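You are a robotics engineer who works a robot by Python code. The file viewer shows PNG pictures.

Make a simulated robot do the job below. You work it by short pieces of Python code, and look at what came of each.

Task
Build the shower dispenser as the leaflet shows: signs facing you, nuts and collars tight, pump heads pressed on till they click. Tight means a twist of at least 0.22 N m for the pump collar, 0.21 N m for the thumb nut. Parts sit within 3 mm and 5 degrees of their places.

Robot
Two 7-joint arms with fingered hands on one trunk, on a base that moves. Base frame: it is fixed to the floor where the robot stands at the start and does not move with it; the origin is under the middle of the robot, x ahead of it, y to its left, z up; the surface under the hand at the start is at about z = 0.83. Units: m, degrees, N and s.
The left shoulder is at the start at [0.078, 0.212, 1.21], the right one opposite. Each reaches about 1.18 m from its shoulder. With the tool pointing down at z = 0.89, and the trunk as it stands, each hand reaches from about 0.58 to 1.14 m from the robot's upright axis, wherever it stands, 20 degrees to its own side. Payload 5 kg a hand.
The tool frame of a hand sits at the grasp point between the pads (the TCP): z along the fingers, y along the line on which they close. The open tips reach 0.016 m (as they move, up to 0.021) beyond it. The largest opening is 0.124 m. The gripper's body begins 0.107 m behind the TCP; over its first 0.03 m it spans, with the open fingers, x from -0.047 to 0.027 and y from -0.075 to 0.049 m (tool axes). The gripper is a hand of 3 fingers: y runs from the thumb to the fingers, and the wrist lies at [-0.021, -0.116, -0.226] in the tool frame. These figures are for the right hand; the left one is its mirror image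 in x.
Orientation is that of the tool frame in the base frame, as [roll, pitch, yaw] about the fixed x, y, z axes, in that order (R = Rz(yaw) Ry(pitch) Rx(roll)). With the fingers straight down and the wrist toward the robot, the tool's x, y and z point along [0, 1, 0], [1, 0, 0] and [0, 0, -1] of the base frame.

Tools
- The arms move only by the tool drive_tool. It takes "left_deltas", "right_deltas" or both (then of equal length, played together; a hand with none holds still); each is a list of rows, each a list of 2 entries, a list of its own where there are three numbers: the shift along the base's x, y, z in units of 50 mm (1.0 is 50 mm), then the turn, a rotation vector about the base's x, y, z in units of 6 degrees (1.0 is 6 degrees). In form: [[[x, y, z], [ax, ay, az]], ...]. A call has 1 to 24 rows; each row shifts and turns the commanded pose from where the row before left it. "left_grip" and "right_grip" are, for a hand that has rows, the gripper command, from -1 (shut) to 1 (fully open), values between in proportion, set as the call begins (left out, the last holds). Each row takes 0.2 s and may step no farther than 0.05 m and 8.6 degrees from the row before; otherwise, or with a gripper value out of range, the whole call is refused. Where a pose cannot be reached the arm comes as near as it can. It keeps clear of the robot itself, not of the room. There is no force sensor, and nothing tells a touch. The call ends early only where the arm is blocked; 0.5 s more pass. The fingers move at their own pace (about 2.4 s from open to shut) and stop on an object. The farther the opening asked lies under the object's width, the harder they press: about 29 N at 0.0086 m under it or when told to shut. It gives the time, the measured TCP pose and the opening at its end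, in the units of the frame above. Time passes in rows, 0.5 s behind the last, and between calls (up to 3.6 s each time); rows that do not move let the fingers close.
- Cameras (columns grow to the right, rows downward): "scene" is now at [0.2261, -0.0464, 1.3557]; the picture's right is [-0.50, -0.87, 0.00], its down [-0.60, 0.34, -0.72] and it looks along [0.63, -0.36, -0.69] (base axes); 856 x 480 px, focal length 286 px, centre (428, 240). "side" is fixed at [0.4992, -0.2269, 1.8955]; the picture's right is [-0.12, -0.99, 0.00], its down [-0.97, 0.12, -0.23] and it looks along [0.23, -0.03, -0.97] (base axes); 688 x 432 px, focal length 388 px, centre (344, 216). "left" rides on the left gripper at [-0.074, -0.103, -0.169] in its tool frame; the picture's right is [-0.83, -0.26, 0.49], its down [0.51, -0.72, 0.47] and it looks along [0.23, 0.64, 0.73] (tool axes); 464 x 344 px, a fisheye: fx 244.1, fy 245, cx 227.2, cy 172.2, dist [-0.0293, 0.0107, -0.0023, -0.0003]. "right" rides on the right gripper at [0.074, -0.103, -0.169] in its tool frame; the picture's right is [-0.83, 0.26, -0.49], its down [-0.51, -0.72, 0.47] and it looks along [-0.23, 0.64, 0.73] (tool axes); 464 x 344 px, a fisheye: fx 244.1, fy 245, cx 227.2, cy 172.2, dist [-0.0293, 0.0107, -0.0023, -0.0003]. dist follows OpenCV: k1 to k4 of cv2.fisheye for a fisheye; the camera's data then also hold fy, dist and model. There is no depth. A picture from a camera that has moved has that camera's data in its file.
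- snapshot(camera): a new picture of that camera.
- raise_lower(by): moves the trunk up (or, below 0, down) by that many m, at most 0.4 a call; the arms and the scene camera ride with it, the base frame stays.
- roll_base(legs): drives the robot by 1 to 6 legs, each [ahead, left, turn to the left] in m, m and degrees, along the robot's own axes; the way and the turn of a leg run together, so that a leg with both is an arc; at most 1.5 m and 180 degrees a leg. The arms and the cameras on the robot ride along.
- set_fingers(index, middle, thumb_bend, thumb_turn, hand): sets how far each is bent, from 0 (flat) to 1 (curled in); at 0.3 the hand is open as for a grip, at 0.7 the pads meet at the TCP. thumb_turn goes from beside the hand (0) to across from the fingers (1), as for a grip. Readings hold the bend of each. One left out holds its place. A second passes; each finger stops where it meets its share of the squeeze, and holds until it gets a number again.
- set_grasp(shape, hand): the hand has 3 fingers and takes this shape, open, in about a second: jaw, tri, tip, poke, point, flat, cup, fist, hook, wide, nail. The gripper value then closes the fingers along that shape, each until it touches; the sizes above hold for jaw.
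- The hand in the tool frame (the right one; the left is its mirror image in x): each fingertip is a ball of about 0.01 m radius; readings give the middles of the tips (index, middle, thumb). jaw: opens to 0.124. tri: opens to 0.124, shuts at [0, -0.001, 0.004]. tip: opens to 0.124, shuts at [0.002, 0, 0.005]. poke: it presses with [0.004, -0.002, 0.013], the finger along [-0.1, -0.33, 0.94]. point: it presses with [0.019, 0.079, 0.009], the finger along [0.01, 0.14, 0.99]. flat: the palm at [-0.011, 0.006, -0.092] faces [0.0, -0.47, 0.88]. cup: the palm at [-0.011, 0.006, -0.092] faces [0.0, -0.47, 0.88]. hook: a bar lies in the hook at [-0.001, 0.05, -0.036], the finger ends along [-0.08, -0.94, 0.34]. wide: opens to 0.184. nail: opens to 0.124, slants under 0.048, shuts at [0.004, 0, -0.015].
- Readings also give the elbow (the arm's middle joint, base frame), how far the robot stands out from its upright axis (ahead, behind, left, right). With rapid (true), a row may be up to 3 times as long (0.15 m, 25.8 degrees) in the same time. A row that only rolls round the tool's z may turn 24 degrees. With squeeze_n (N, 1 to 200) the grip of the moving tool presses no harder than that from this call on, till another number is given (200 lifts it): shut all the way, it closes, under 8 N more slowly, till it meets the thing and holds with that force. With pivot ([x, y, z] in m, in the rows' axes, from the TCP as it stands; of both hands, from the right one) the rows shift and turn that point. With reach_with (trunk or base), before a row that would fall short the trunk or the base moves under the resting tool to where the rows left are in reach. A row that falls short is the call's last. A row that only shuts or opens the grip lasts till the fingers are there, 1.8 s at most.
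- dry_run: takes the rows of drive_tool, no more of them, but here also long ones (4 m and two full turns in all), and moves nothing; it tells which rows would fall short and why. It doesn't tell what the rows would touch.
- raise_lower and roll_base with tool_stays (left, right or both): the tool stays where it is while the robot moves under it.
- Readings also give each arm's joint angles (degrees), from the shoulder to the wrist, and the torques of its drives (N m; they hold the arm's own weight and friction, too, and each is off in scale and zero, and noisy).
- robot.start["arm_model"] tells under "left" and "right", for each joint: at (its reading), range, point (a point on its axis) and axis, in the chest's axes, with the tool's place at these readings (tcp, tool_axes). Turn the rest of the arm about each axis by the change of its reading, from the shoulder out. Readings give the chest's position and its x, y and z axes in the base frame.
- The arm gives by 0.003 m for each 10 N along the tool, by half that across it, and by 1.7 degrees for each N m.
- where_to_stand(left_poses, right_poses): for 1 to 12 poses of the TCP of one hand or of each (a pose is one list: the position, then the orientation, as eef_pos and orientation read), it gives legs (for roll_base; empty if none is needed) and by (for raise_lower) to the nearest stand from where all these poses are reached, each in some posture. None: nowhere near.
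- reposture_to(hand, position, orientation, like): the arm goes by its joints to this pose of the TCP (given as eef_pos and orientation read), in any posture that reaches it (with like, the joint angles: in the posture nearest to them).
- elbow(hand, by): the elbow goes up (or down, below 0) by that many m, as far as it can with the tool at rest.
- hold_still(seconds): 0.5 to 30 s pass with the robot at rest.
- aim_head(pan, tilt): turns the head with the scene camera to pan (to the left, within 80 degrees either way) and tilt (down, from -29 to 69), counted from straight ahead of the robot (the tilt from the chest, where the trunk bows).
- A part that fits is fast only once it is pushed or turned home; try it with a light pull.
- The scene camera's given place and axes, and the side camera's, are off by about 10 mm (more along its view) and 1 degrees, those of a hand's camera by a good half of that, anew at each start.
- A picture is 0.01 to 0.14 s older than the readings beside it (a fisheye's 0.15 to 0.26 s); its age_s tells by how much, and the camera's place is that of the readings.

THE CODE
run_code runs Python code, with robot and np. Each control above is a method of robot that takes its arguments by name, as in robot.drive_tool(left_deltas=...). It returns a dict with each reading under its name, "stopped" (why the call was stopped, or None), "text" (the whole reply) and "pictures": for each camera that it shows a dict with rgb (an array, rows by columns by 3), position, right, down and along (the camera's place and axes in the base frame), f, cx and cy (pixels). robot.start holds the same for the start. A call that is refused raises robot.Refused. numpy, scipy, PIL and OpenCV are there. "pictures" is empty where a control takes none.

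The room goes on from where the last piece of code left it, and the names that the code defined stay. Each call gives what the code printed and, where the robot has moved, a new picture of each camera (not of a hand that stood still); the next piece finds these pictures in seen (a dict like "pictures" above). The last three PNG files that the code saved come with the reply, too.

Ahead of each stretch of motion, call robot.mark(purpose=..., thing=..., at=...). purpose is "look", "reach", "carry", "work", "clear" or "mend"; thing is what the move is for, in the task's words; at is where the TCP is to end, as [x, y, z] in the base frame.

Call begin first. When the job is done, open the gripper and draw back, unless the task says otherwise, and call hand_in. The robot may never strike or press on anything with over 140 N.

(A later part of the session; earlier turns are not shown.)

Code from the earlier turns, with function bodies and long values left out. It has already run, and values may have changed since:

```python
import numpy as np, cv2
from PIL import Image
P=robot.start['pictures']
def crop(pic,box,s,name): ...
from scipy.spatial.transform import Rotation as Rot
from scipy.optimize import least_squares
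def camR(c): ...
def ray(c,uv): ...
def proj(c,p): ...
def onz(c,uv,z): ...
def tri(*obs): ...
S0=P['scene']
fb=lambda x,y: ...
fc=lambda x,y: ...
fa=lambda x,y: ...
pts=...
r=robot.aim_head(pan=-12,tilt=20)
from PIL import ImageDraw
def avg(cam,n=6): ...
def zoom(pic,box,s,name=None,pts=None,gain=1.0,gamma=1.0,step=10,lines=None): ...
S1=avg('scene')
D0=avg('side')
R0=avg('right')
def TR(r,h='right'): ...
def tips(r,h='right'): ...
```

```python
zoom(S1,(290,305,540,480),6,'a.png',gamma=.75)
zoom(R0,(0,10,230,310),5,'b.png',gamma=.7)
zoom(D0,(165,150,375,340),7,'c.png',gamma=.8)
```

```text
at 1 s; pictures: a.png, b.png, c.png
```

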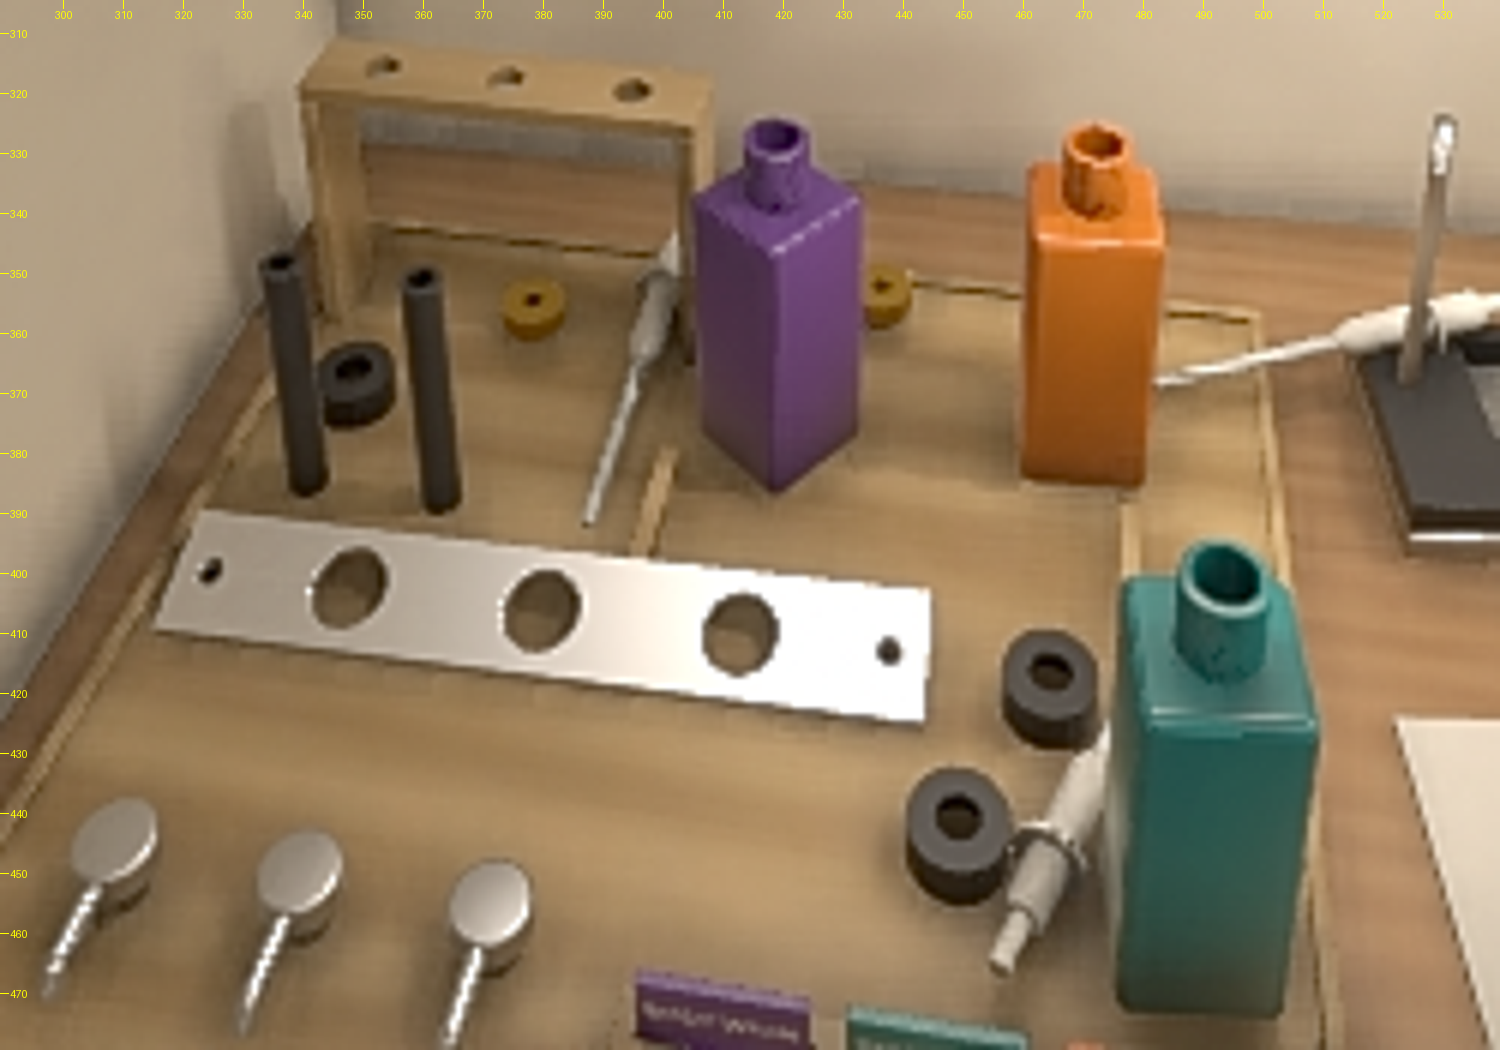

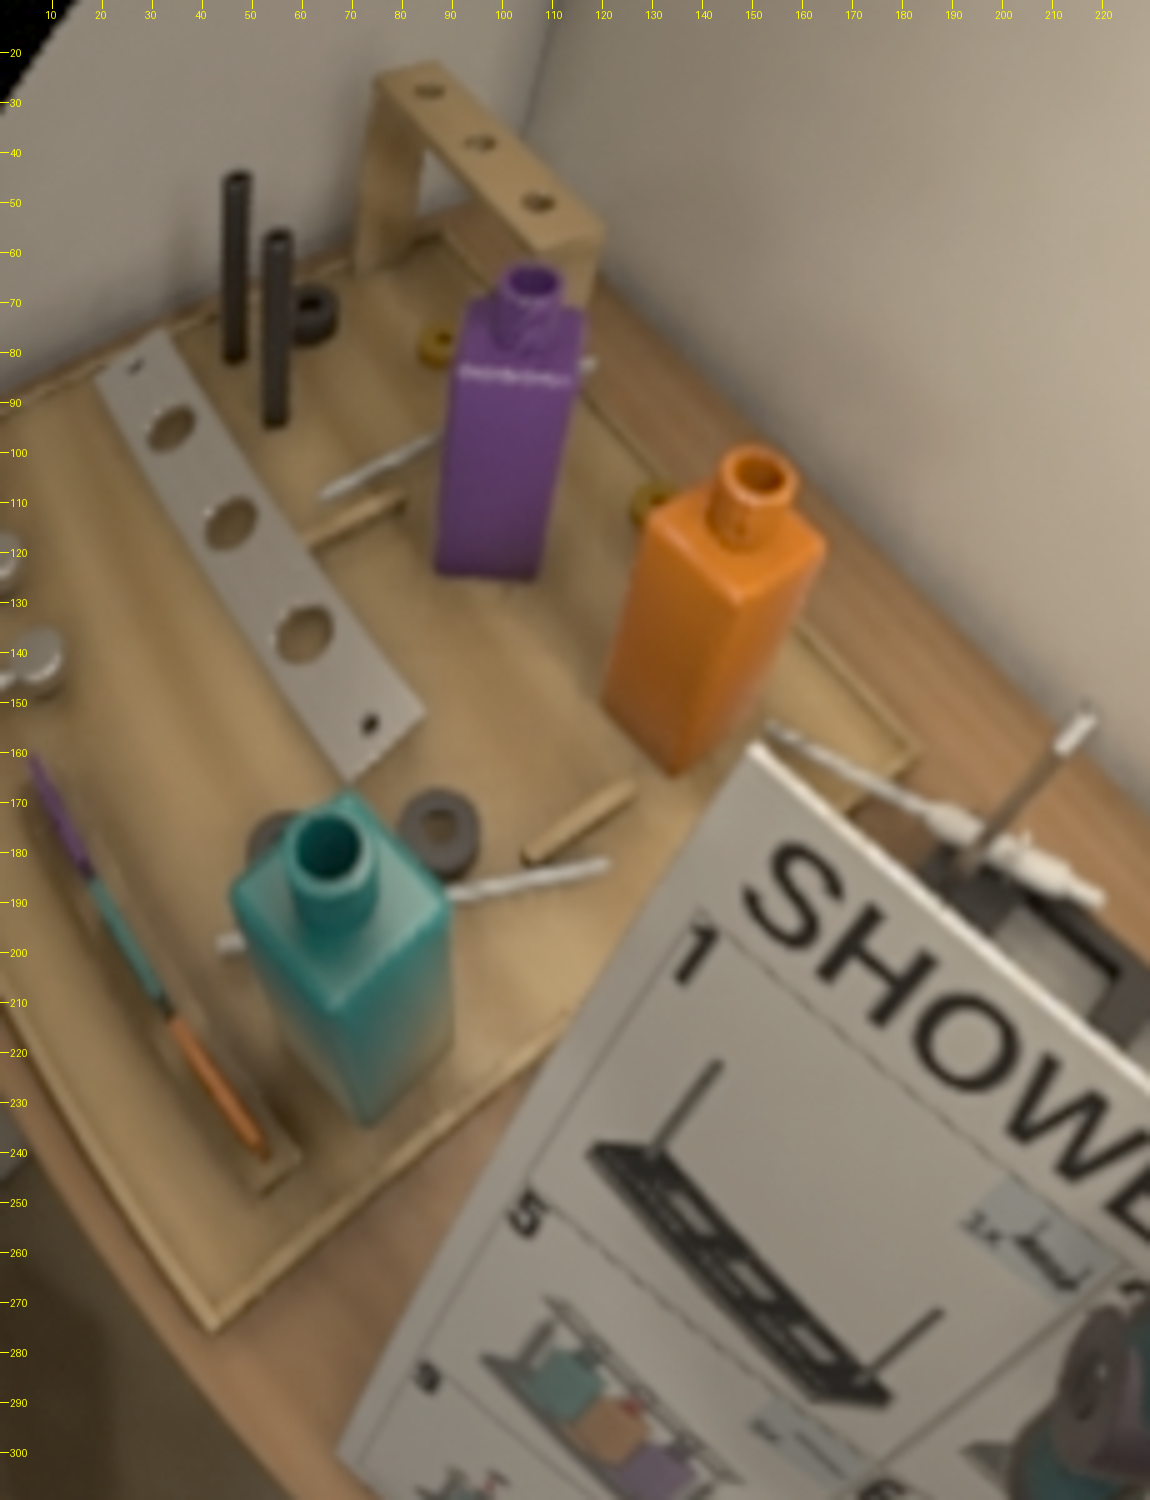

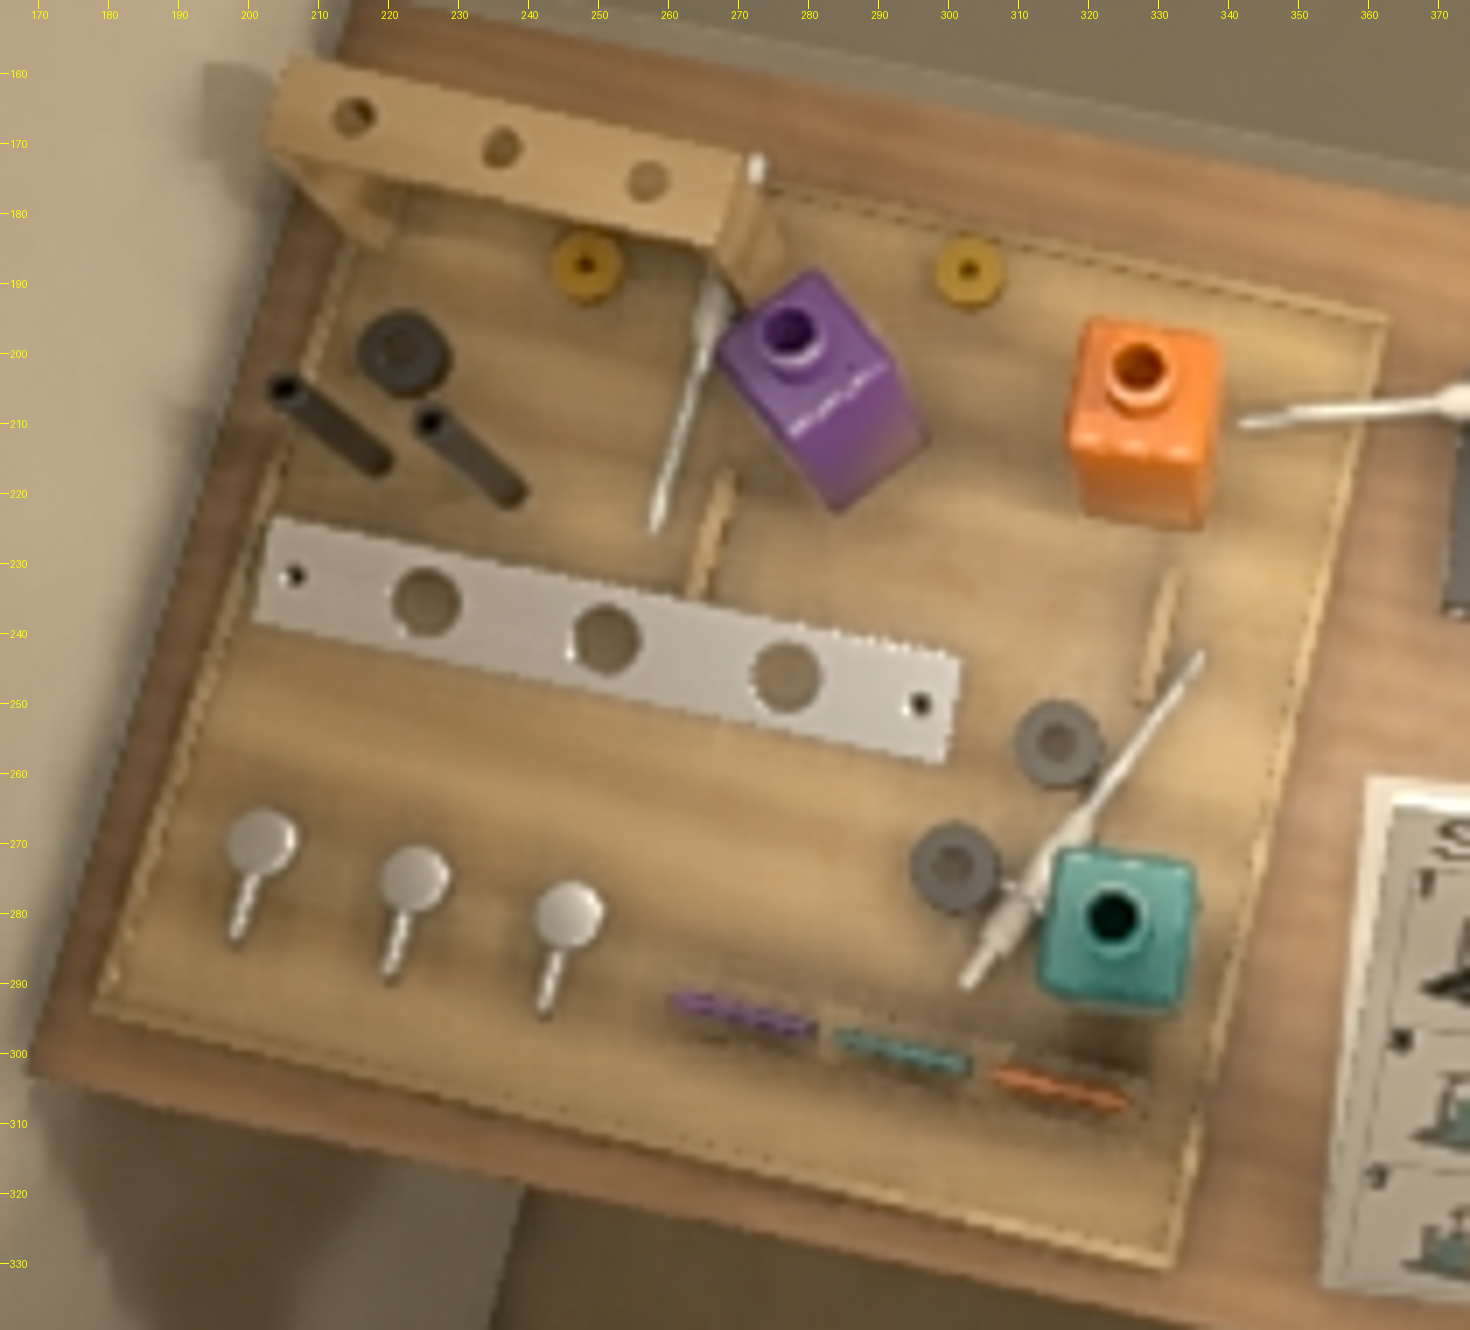

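```python
VIEWS={};OBS=[];KNOWN={}
def addview(n,pic,mount): VIEWS[n]=(pic,mount)
def addobs(v,box,s,d,sig=0.5):
    for k,(X,Y) in d.items(): OBS.append((v,k,np.array([box[0]+X/s-.5,box[1]+Y/s-.5]),sig))
addview('S0',S0,'scene');addview('S1',S1,'scene');addview('D0',D0,'side');addview('R0',R0,'right')
addobs('S0',(195,165),5,{k:a for k,(a,b) in pts.items() if k not in('leaf BL',)},0.6)
addobs('S1',(290,305),6,{'teal top':(1224,573),'orange top':(1098,144),'purple top':(776,136),'nut1':(533,299),'nut2':(882,286),'colA':(353,369),'colB':(1050,670),'colC':(958,816),'sp1top':(280,262),'sp2top':(422,279),'plate hL':(210,571),'plate hR':(888,651),'plate h1':(349,588),'plate h2':(541,611),'plate h3':(740,634),'head1':(115,840),'head2':(300,871),'head3':(490,902),'rack h1':(382,67),'rack h2':(506,78),'rack h3':(632,90),'studL top':(1444,119),'tray BR':(1259,314),'base FL':(1409,550),'pump3 tip':(1156,383),'pump1 tip':(587,524),'pump2 top':(1001,968),'plate FL':(153,627),'plate BL':(203,510),'plate BR':(931,590),'plate FR':(923,721),'foot BL':(1396,719)})
addobs('S1',(460,240),5,{'leaf TL':(438,464),'R index':(554,329),'R middle':(608,326),'pump3 top':(417,573)})
addobs('R0',(0,10),5,{'teal top':(329,847),'orange top':(758,474),'purple top':(533,281),'nut1':(445,340),'colA':(311,304),'colB':(438,826),'sp1top':(237,178),'sp2top':(279,237),'plate hL':(135,366),'plate hR':(370,724),'plate h1':(171,428),'plate h2':(230,523),'plate h3':(304,634),'rack h1':(429,92),'rack h2':(480,143),'rack h3':(539,203),'studL top':(1086,716),'tray BR':(922,750),'tray FR':(212,1332),'pump3 tip':(765,728),'pump1 tip':(320,496),'pump2 top':(218,944),'pump2 tip':(608,864),'plate FL':(93,378),'plate BL':(163,328),'plate BR':(427,712),'plate FR':(347,783),'leaf TL':(752,742),'pump3 top':(1102,899),'pump1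 top':(594,364),'leaf BL':(337,1452)})
addobs('R0',(0,0),3,{'R middle':(800,516),'R index':(743,484)})
addobs('D0',(165,150),7,{'teal top':(1112,917),'orange top':(1139,367),'purple top':(790,331),'nut1':(586,263),'nut2':(969,269),'colA':(402,349),'colB':(1057,741),'colC':(953,865),'sp1top':(284,388),'sp2top':(430,421),'plate hL':(295,575),'plate hR':(920,704),'plate h1':(426,602),'plate h2':(606,640),'plate h3':(786,677),'head1':(262,841),'head2':(415,878),'head3':(569,914),'rack h1':(353,117),'rack h2':(501,148),'rack h3':(647,181),'tray BR':(1387,317),'tray FR':(1173,1269),'tray FL':(91,1011),'pump3 tip':(1240,423),'pump1 tip':(655,532),'pump2 top':(966,987),'pump2 tip':(1201,653),'plate FL':(251,620),'plate BL':(272,516),'plate BR':(962,658),'plate FR':(945,763),'foot BL':(1368,776),'pump1 top':(757,156),'leaf BL':(1321,1287)})
addobs('D0',(335,185),8,{'studL top':(390,133),'leaf TL':(233,628),'base FL':(290,420),'pump3 top':(521,160)})
tp=tips(r); KNOWN['R index']=(tp[0],0.002);KNOWN['R middle']=(tp[1],0.002)
MOUNTS=['scene','side','right','left']; OFF={m:np.zeros(6) for m in MOUNTS}
def corr(pic,mount,off=None):
    o=OFF[mount] if off is None else off
    c=dict(pic); R=camR(pic); c['position']=np.array(pic['position'])+R@o[:3]
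    R2=R@Rot.from_rotvec(o[3:]).as_matrix(); c['right'],c['down'],c['along']=R2.T; return c
PT={}
def BA(show=1.2,extra=None):
    names=sorted({k for v,k,uv,s in OBS if sum(1 for o in OBS if o[1]==k)>=2 or k in KNOWN})
    ob=[o for o in OBS if o[1] in names]
    for k in names:
        if k not in PT:
            PT[k]=KNOWN[k][0].copy() if k in KNOWN else tri(*[(corr(*VIEWS[v]),uv) for v,kk,uv,s in ob if kk==k])[0]
    vs=sorted({o[0] for o in ob})
    x0=np.concatenate([OFF[m] for m in MOUNTS]+[PT[k] for k in names]+[np.zeros(6) for v in vs])
    ix={k:i for i,k in enumerate(names)}
    byv={v:[o for o in ob if o[0]==v] for v in vs}
    def res(x,det=False):
        out=[];X=x[24:24+3*len(names)].reshape(-1,3);Vv=x[24+3*len(names):].reshape(-1,6);dd=[]
        for i,m in enumerate(MOUNTS):
            k=1 if i<2 else .6
            out.append(x[6*i:6*i+6]/(k*np.array([.007,.007,.014,.012,.012,.012])))
        for j,v in enumerate(vs):
            pic,m=VIEWS[v];i=MOUNTS.index(m); c=corr(pic,m,x[6*i:6*i+6]+Vv[j])
            out.append(Vv[j]/np.array([.0003]*3+[.001]*3))
            e=proj(c,X[[ix[o[1]] for o in byv[v]]])-np.array([o[2] for o in byv[v]])
            out.append((e/np.array([o[3] for o in byv[v]])[:,None]).ravel())
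            dd+=[(v,o[1],ee) for o,ee in zip(byv[v],e)]
        for k,(p,s) in KNOWN.items():
            if k in ix: out.append((X[ix[k]]-p)/s)
        if extra: out.append(extra({k:X[ix[k]] for k in names}))
        return dd if det else np.concatenate(out)
    s=least_squares(res,x0,loss='soft_l1',x_scale=.01)
    for i,m in enumerate(MOUNTS): OFF[m]=s.x[6*i:6*i+6]
    for k in names: PT[k]=s.x[24+3*ix[k]:27+3*ix[k]]
    dd=res(s.x,True); print('rms',np.sqrt(np.mean([e**2 for v,k,e in dd])))
    for v,k,e in dd:
        if np.linalg.norm(e)>show: print('  ',v,k,e.round(1))
    for m in MOUNTS: print(m,(OFF[m][:3]*1000).round(1),np.degrees(OFF[m][3:]).round(2))
def lev(X):
    gs=[['plate hL','plate hR','plate h1','plate h2','plate h3','plate FL','plate BL','plate BR','plate FR'],['tray FL','tray FR','tray BR'],['teal top','orange top','purple top'],['head1','head2','head3'],['colA','colB','colC'],['nut1','nut2']]
    o=[]
    for g in gs:
        z=np.array([X[k][2] for k in g if k in X]); o+=list((z-z.mean())/.001)
    return np.array(o)
BA(extra=lev)
for k in PT: print(k,PT[k])
```

```text
rms 0.26134884213580023
   S0 base FL [0.2 1.8]
scene [-1.5  1.4  4.7] [-0.15 -0.74 -0.33]
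side [ 1.7 -1.8  8.7] [ 0.84  0.26 -0.36]
right [-3.9  1.1  1.1] [ 0.4  -0.47  0.47]
left [-0.  0. -0.] [0. 0. 0.]
R index [ 0.6512 -0.3688  1.098 ]
R middle [ 0.6541 -0.3939  1.0964]
base FL [ 0.6935 -0.3323  0.8372]
colA [0.8442 0.0638 0.8542]
colB [ 0.6582 -0.1772  0.8544]
colC [ 0.6164 -0.1336  0.8544]
foot BL [ 0.6336 -0.295   0.8334]
head1 [0.6557 0.1236 0.8586]
head2 [0.6352 0.067  0.8587]
head3 [0.615  0.0106 0.8587]
leaf BL [ 0.4471 -0.2528  0.8336]
leaf TL [ 0.5948 -0.2855  1.0952]
nut1 [ 0.8718 -0.0102  0.8525]
nut2 [ 0.8513 -0.1619  0.8524]
orange top [ 0.7647 -0.2248  0.9842]
plate BL [0.7853 0.1177 0.8501]
plate BR [ 0.6974 -0.1442  0.8505]
plate FL [0.7414 0.1278 0.8477]
plate FR [ 0.6546 -0.1332  0.8477]
plate h1 [0.7421 0.0604 0.849 ]
plate h2 [ 0.7193 -0.0076  0.8491]
plate h3 [ 0.6964 -0.076   0.849 ]
plate hL [0.759  0.1106 0.849 ]
plate hR [ 0.6801 -0.1261  0.8489]
pump1 tip [ 0.7618 -0.0261  0.8403]
pump1 top [ 0.9091 -0.0811  0.8523]
pump2 tip [ 0.6889 -0.2372  0.8402]
pump2 top [ 0.5711 -0.134   0.8548]
pump3 tip [ 0.7762 -0.2621  0.8502]
pump3 top [ 0.7657 -0.4171  0.8785]
purple top [ 0.7919 -0.1063  0.9842]
rack h1 [0.8978 0.0463 0.9628]
rack h2 [ 0.8795 -0.0055  0.963 ]
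rack h3 [ 0.8612 -0.0571  0.9629]
sp1top [0.8047 0.0806 0.9445]
sp2top [0.7859 0.0285 0.9449]
studL top [ 0.7506 -0.3597  0.9835]
teal top [ 0.5791 -0.196   0.9847]
tray BR [ 0.8157 -0.3257  0.8408]
tray FL [0.6015 0.1949 0.8406]
tray FR [ 0.46   -0.1987  0.8409]
at 1 s; pictures: none, as the robot has not moved
```

```python
robot.mark(purpose="look",thing="room to the right of the counter",at=[0.5816,-0.3779,1.1009])
r=robot.aim_head(pan=-50,tilt=48)
S2=avg('scene');addview('S2',S2,'scene')
zoom(S2,(300,0,856,480),2.6,'a.png',gamma=.6,step=20)
zoom(S2,(300,140,540,340),6,'b.png',gamma=.75)
zoom(D0,(330,180,688,432),4,'c.png',gamma=.7,step=20)
```

```text
at 3 s; pictures: scene, side, a.png, b.png, c.png
```

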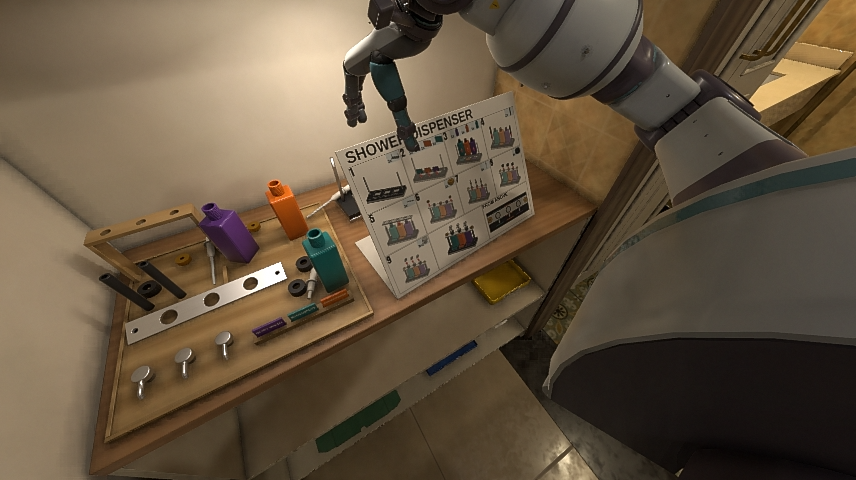

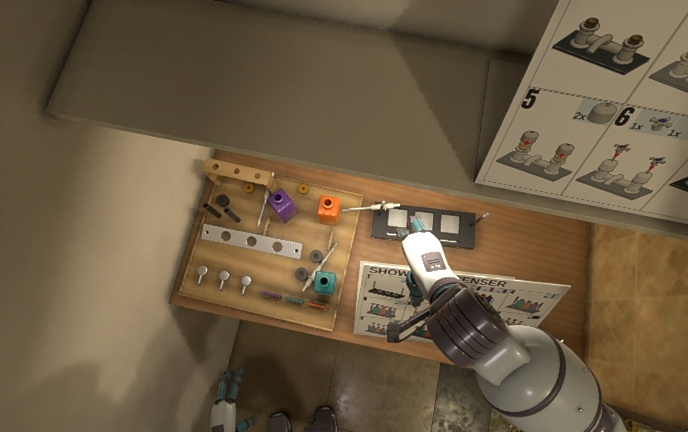

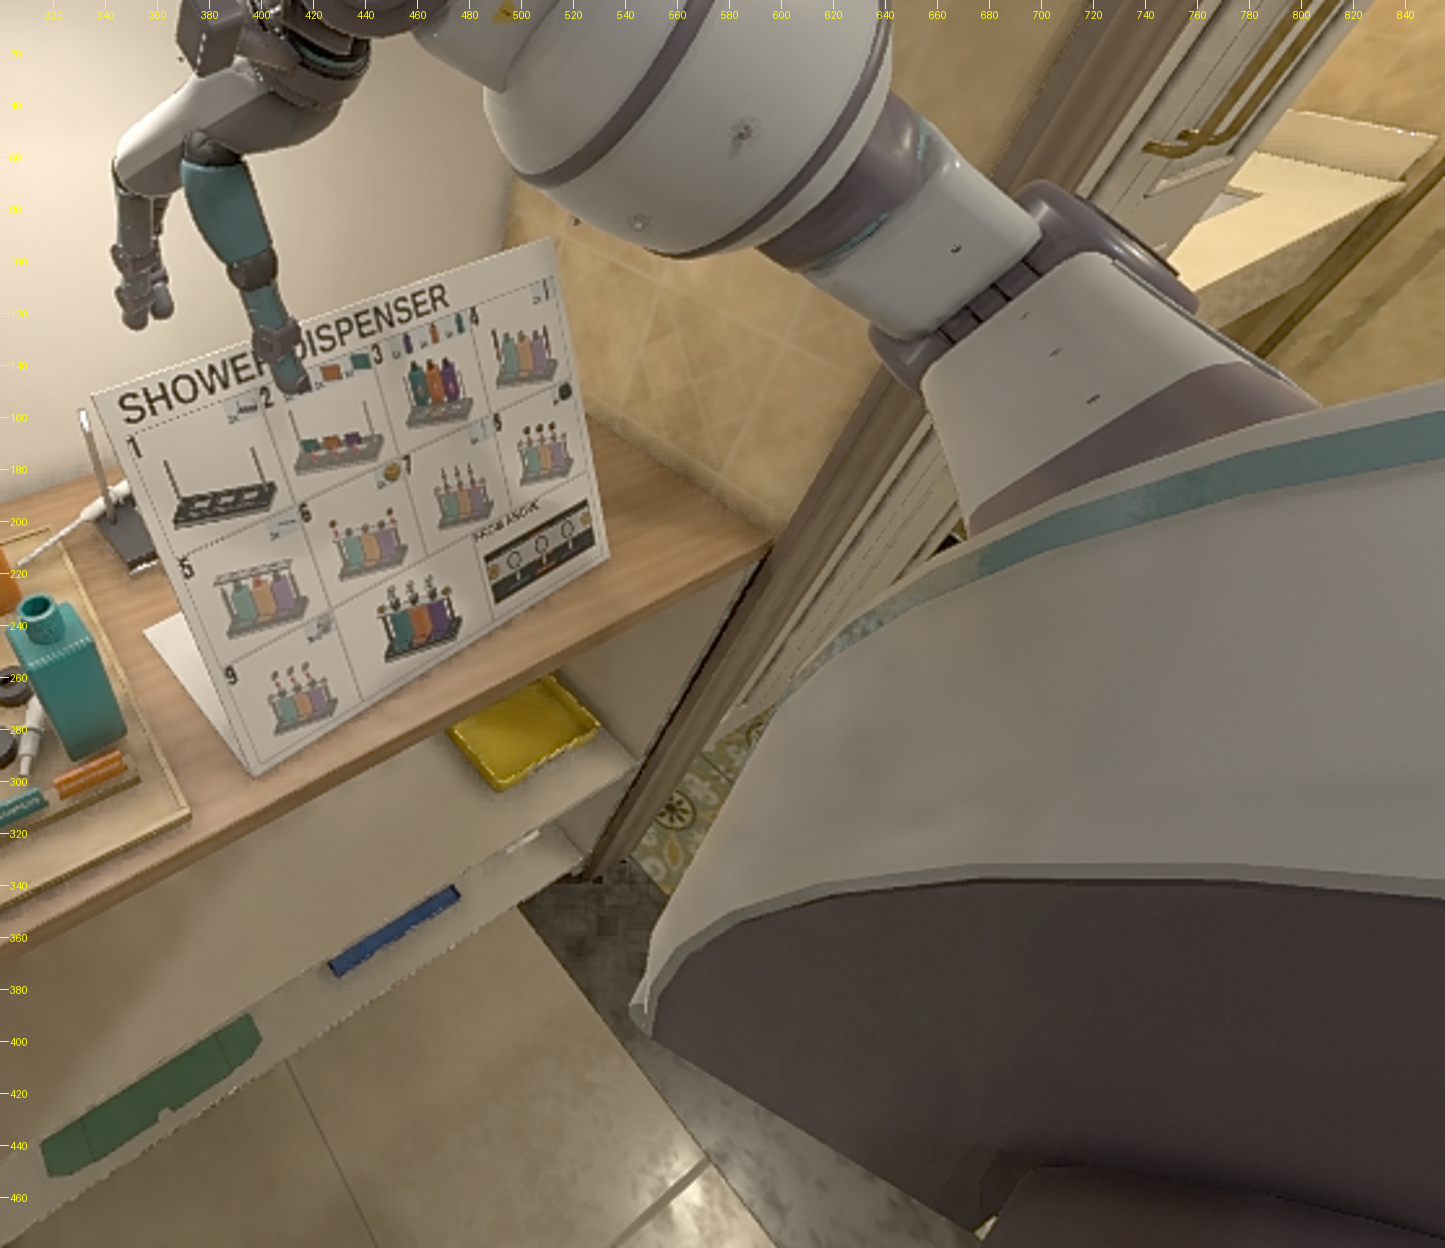

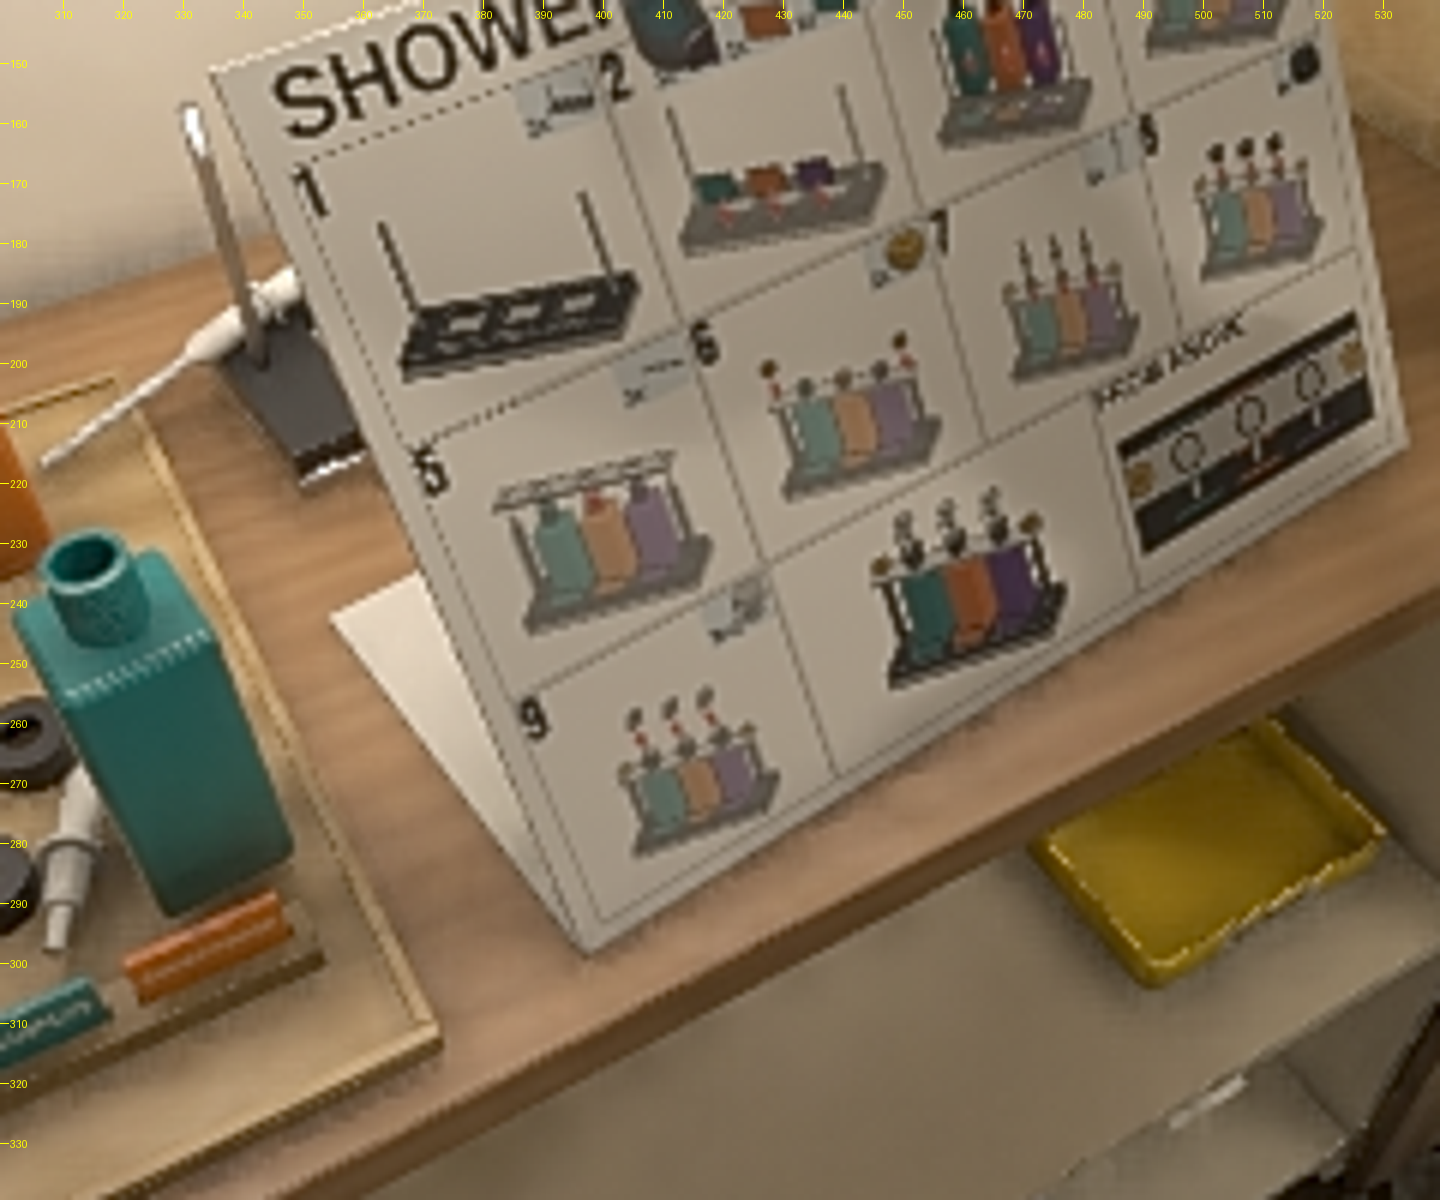

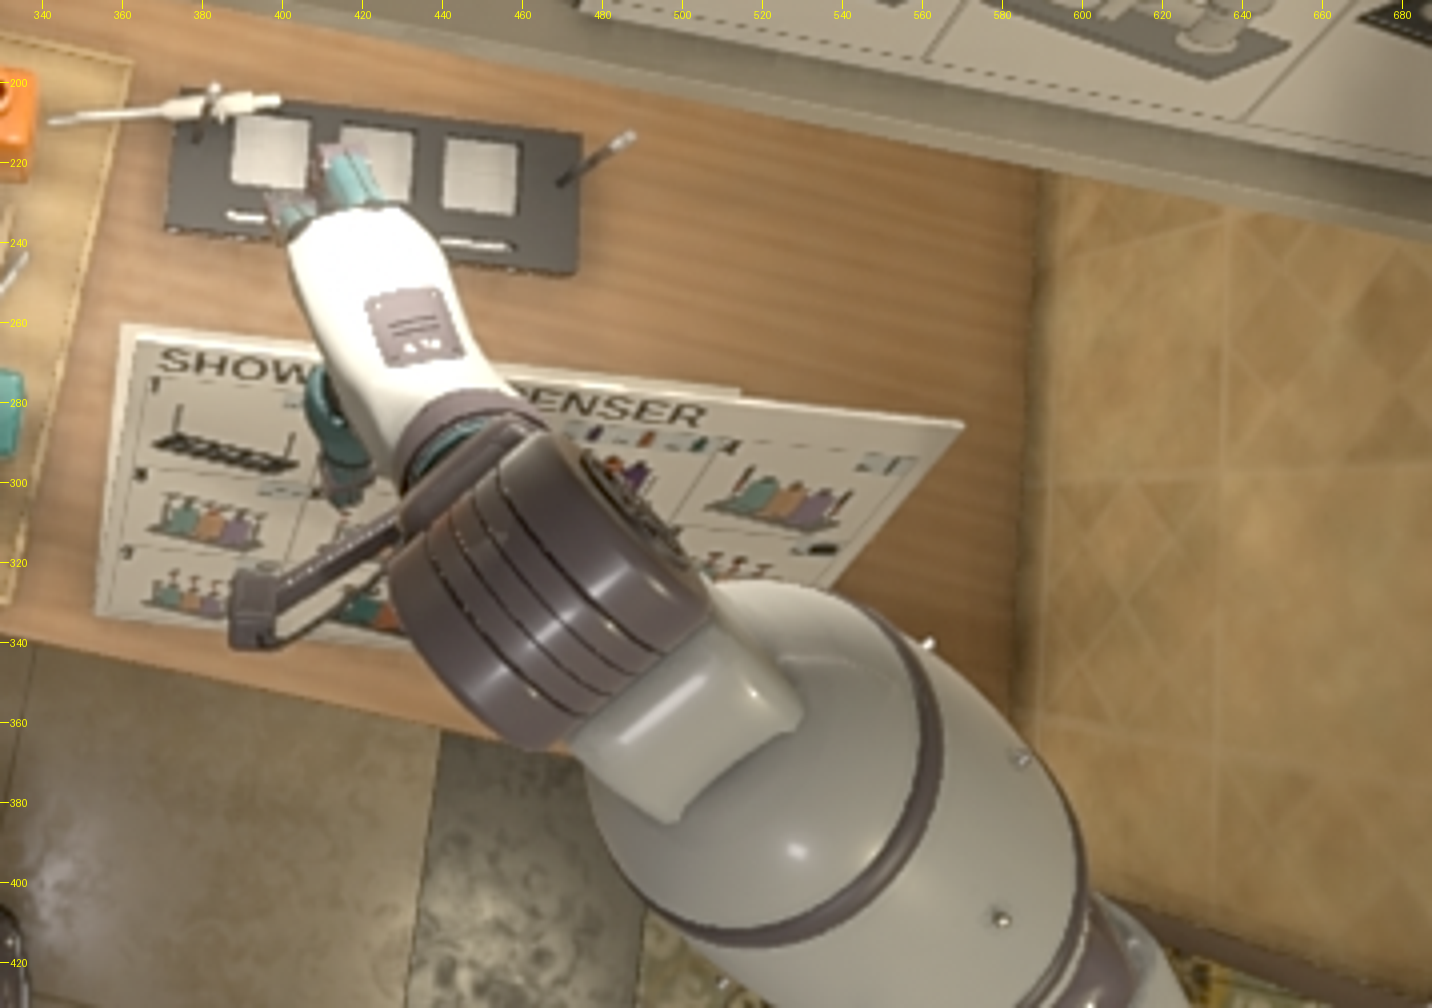

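```python
addobs('S2',(300,140),6,{'leaf TL':(210,72),'leaf BL':(588,957),'leaf BR':(1409,446),'foot BL':(329,618),'teal top':(83,560),'tray FR':(441,1035),'tray BR':(115,377),'pump3 tip':(42,464),'studL top':(189,105),'pump2 top':(55,948)})
addobs('S2',(300,0),2.6,{'leaf TR':(553,237),'R index':(135,316)})
addobs('D0',(330,180),4,{'leaf TR':(965,424)})
addobs('S0',(435,135),6,{'leaf TR':(1260,46),'leaf BR':(1226,868),'leaf BL':(190,1150)})
BA(extra=lev)
C=lambda v:corr(*VIEWS[v])
for k in ['leaf TL','leaf TR','leaf BL','leaf BR','foot BL','studL top']: print(k,PT[k])
Z=lambda box,s,X,Y:(box[0]+X/s-.5,box[1]+Y/s-.5)
d=C('D0')
print('stud L foot',tri((d,Z((335,185),8,351,239)),(C('S1'),Z((460,240),5,324,643)),(C('S2'),Z((300,140),6,258,364))))
print('base FL top',tri((d,Z((335,185),8,290,413)),(C('S1'),Z((460,240),5,322,749)),(C('S2'),Z((300,140),6,297,458))))
for k,xy in {'BL':(321,133),'BR':(1127,228),'FR':(1112,505),'FL':(290,413),'studRfoot':(1081,325),'studLfoot':(351,239),'p3 BR':(1006,242),'p3 BL':(846,225),'p3 FL':(842,378),'p3 FR':(997,393),'p1 FL':(421,325),'p1 BR':(585,195),'slot3 R':(994,456),'slot3 L':(838,440),'slot1 L':(414,390)}.items():
    print(k,onz(d,Z((335,185),8,*xy),0.853))
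print('studR top',onz(d,Z((335,185),8,1223,231),0.9835))
print('right wall',onz(d,(590,225),.832),onz(d,(583,355),.832),onz(C('S2'),(597,207),.832))
print('counter FL',onz(d,(169,302),.832),onz(d,(213,158),.832),'back',onz(C('S1'),(480,340),.832))
print('shelf',tri((C('S1'),(270,134)),(d,(47,112))),tri((C('S1'),(637,130)),(d,(474,183))))
zoom(S0,(320,255,440,335),12,'a.png',gamma=.7)
zoom(S2,(235,250,375,350),10,'b.png',gamma=.7)
zoom(D0,(250,262,345,320),14,'c.png',gamma=.8)
```

```text
rms 0.2678320050648898
   R0 studL top [ 0.9 -0.9]
   S0 base FL [0.1 1.8]
scene [-2.   2.3  4.1] [-0.02 -0.7  -0.3 ]
side [ 2.1 -0.   8. ] [ 0.98  0.24 -0.3 ]
right [-4.4  1.6  1.3] [ 0.5  -0.37  0.54]
left [ 0.  0. -0.] [-0.  0.  0.]
leaf TL [ 0.5949 -0.2855  1.0949]
leaf TR [ 0.4998 -0.6959  1.0932]
leaf BL [ 0.4482 -0.2525  0.8334]
leaf BR [ 0.352  -0.6561  0.8396]
foot BL [ 0.6345 -0.2948  0.8331]
studL top [ 0.7504 -0.3598  0.9851]
stud L foot (array([ 0.7501, -0.359 ,  0.8596]), [array([-0.2, -0. ]), array([-0.4, -0.3]), array([ 0.6, -0. ])])
base FL top (array([ 0.6934, -0.3305,  0.8572]), [array([-0.1, -0.1]), array([0.9, 0. ]), array([-0.5,  0.4])])
BL [ 0.7905 -0.3555  0.853 ]
BR [ 0.7237 -0.6267  0.853 ]
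FR [ 0.6294 -0.6021  0.853 ]
FL [ 0.6938 -0.3312  0.853 ]
studRfoot [ 0.6918 -0.6041  0.853 ]
studLfoot [ 0.7517 -0.3604  0.853 ]
p3 BR [ 0.7237 -0.5843  0.853 ]
p3 BL [ 0.7363 -0.5306  0.853 ]
p3 FL [ 0.6834 -0.5195  0.853 ]
p3 FR [ 0.672 -0.571  0.853]
p1 FL [ 0.7188 -0.3799  0.853 ]
p1 BR [ 0.7576 -0.4429  0.853 ]
slot3 R [ 0.6507 -0.5658  0.853 ]
slot3 L [ 0.6624 -0.5143  0.853 ]
slot1 L [ 0.6967 -0.3742  0.853 ]
studR top [ 0.6912 -0.6051  0.9835]
right wall [ 0.6558 -0.9466  0.832 ] [ 0.3231 -0.8343  0.832 ] [ 0.2393 -0.7974  0.832 ]
counter FL [0.5857 0.2218 0.832 ] [0.9815 0.0904 0.832 ] back [ 0.8993 -0.304   0.832 ]
shelf (array([0.8198, 0.1445, 1.3976]), [array([-0.3, -0.1]), array([ 0.4, -0. ])]) (array([ 0.6461, -0.4211,  1.4031]), [array([ 0.8, -0.1]), array([-0.6, -0.4])])
at 3 s; pictures: a.png, b.png, c.png
```

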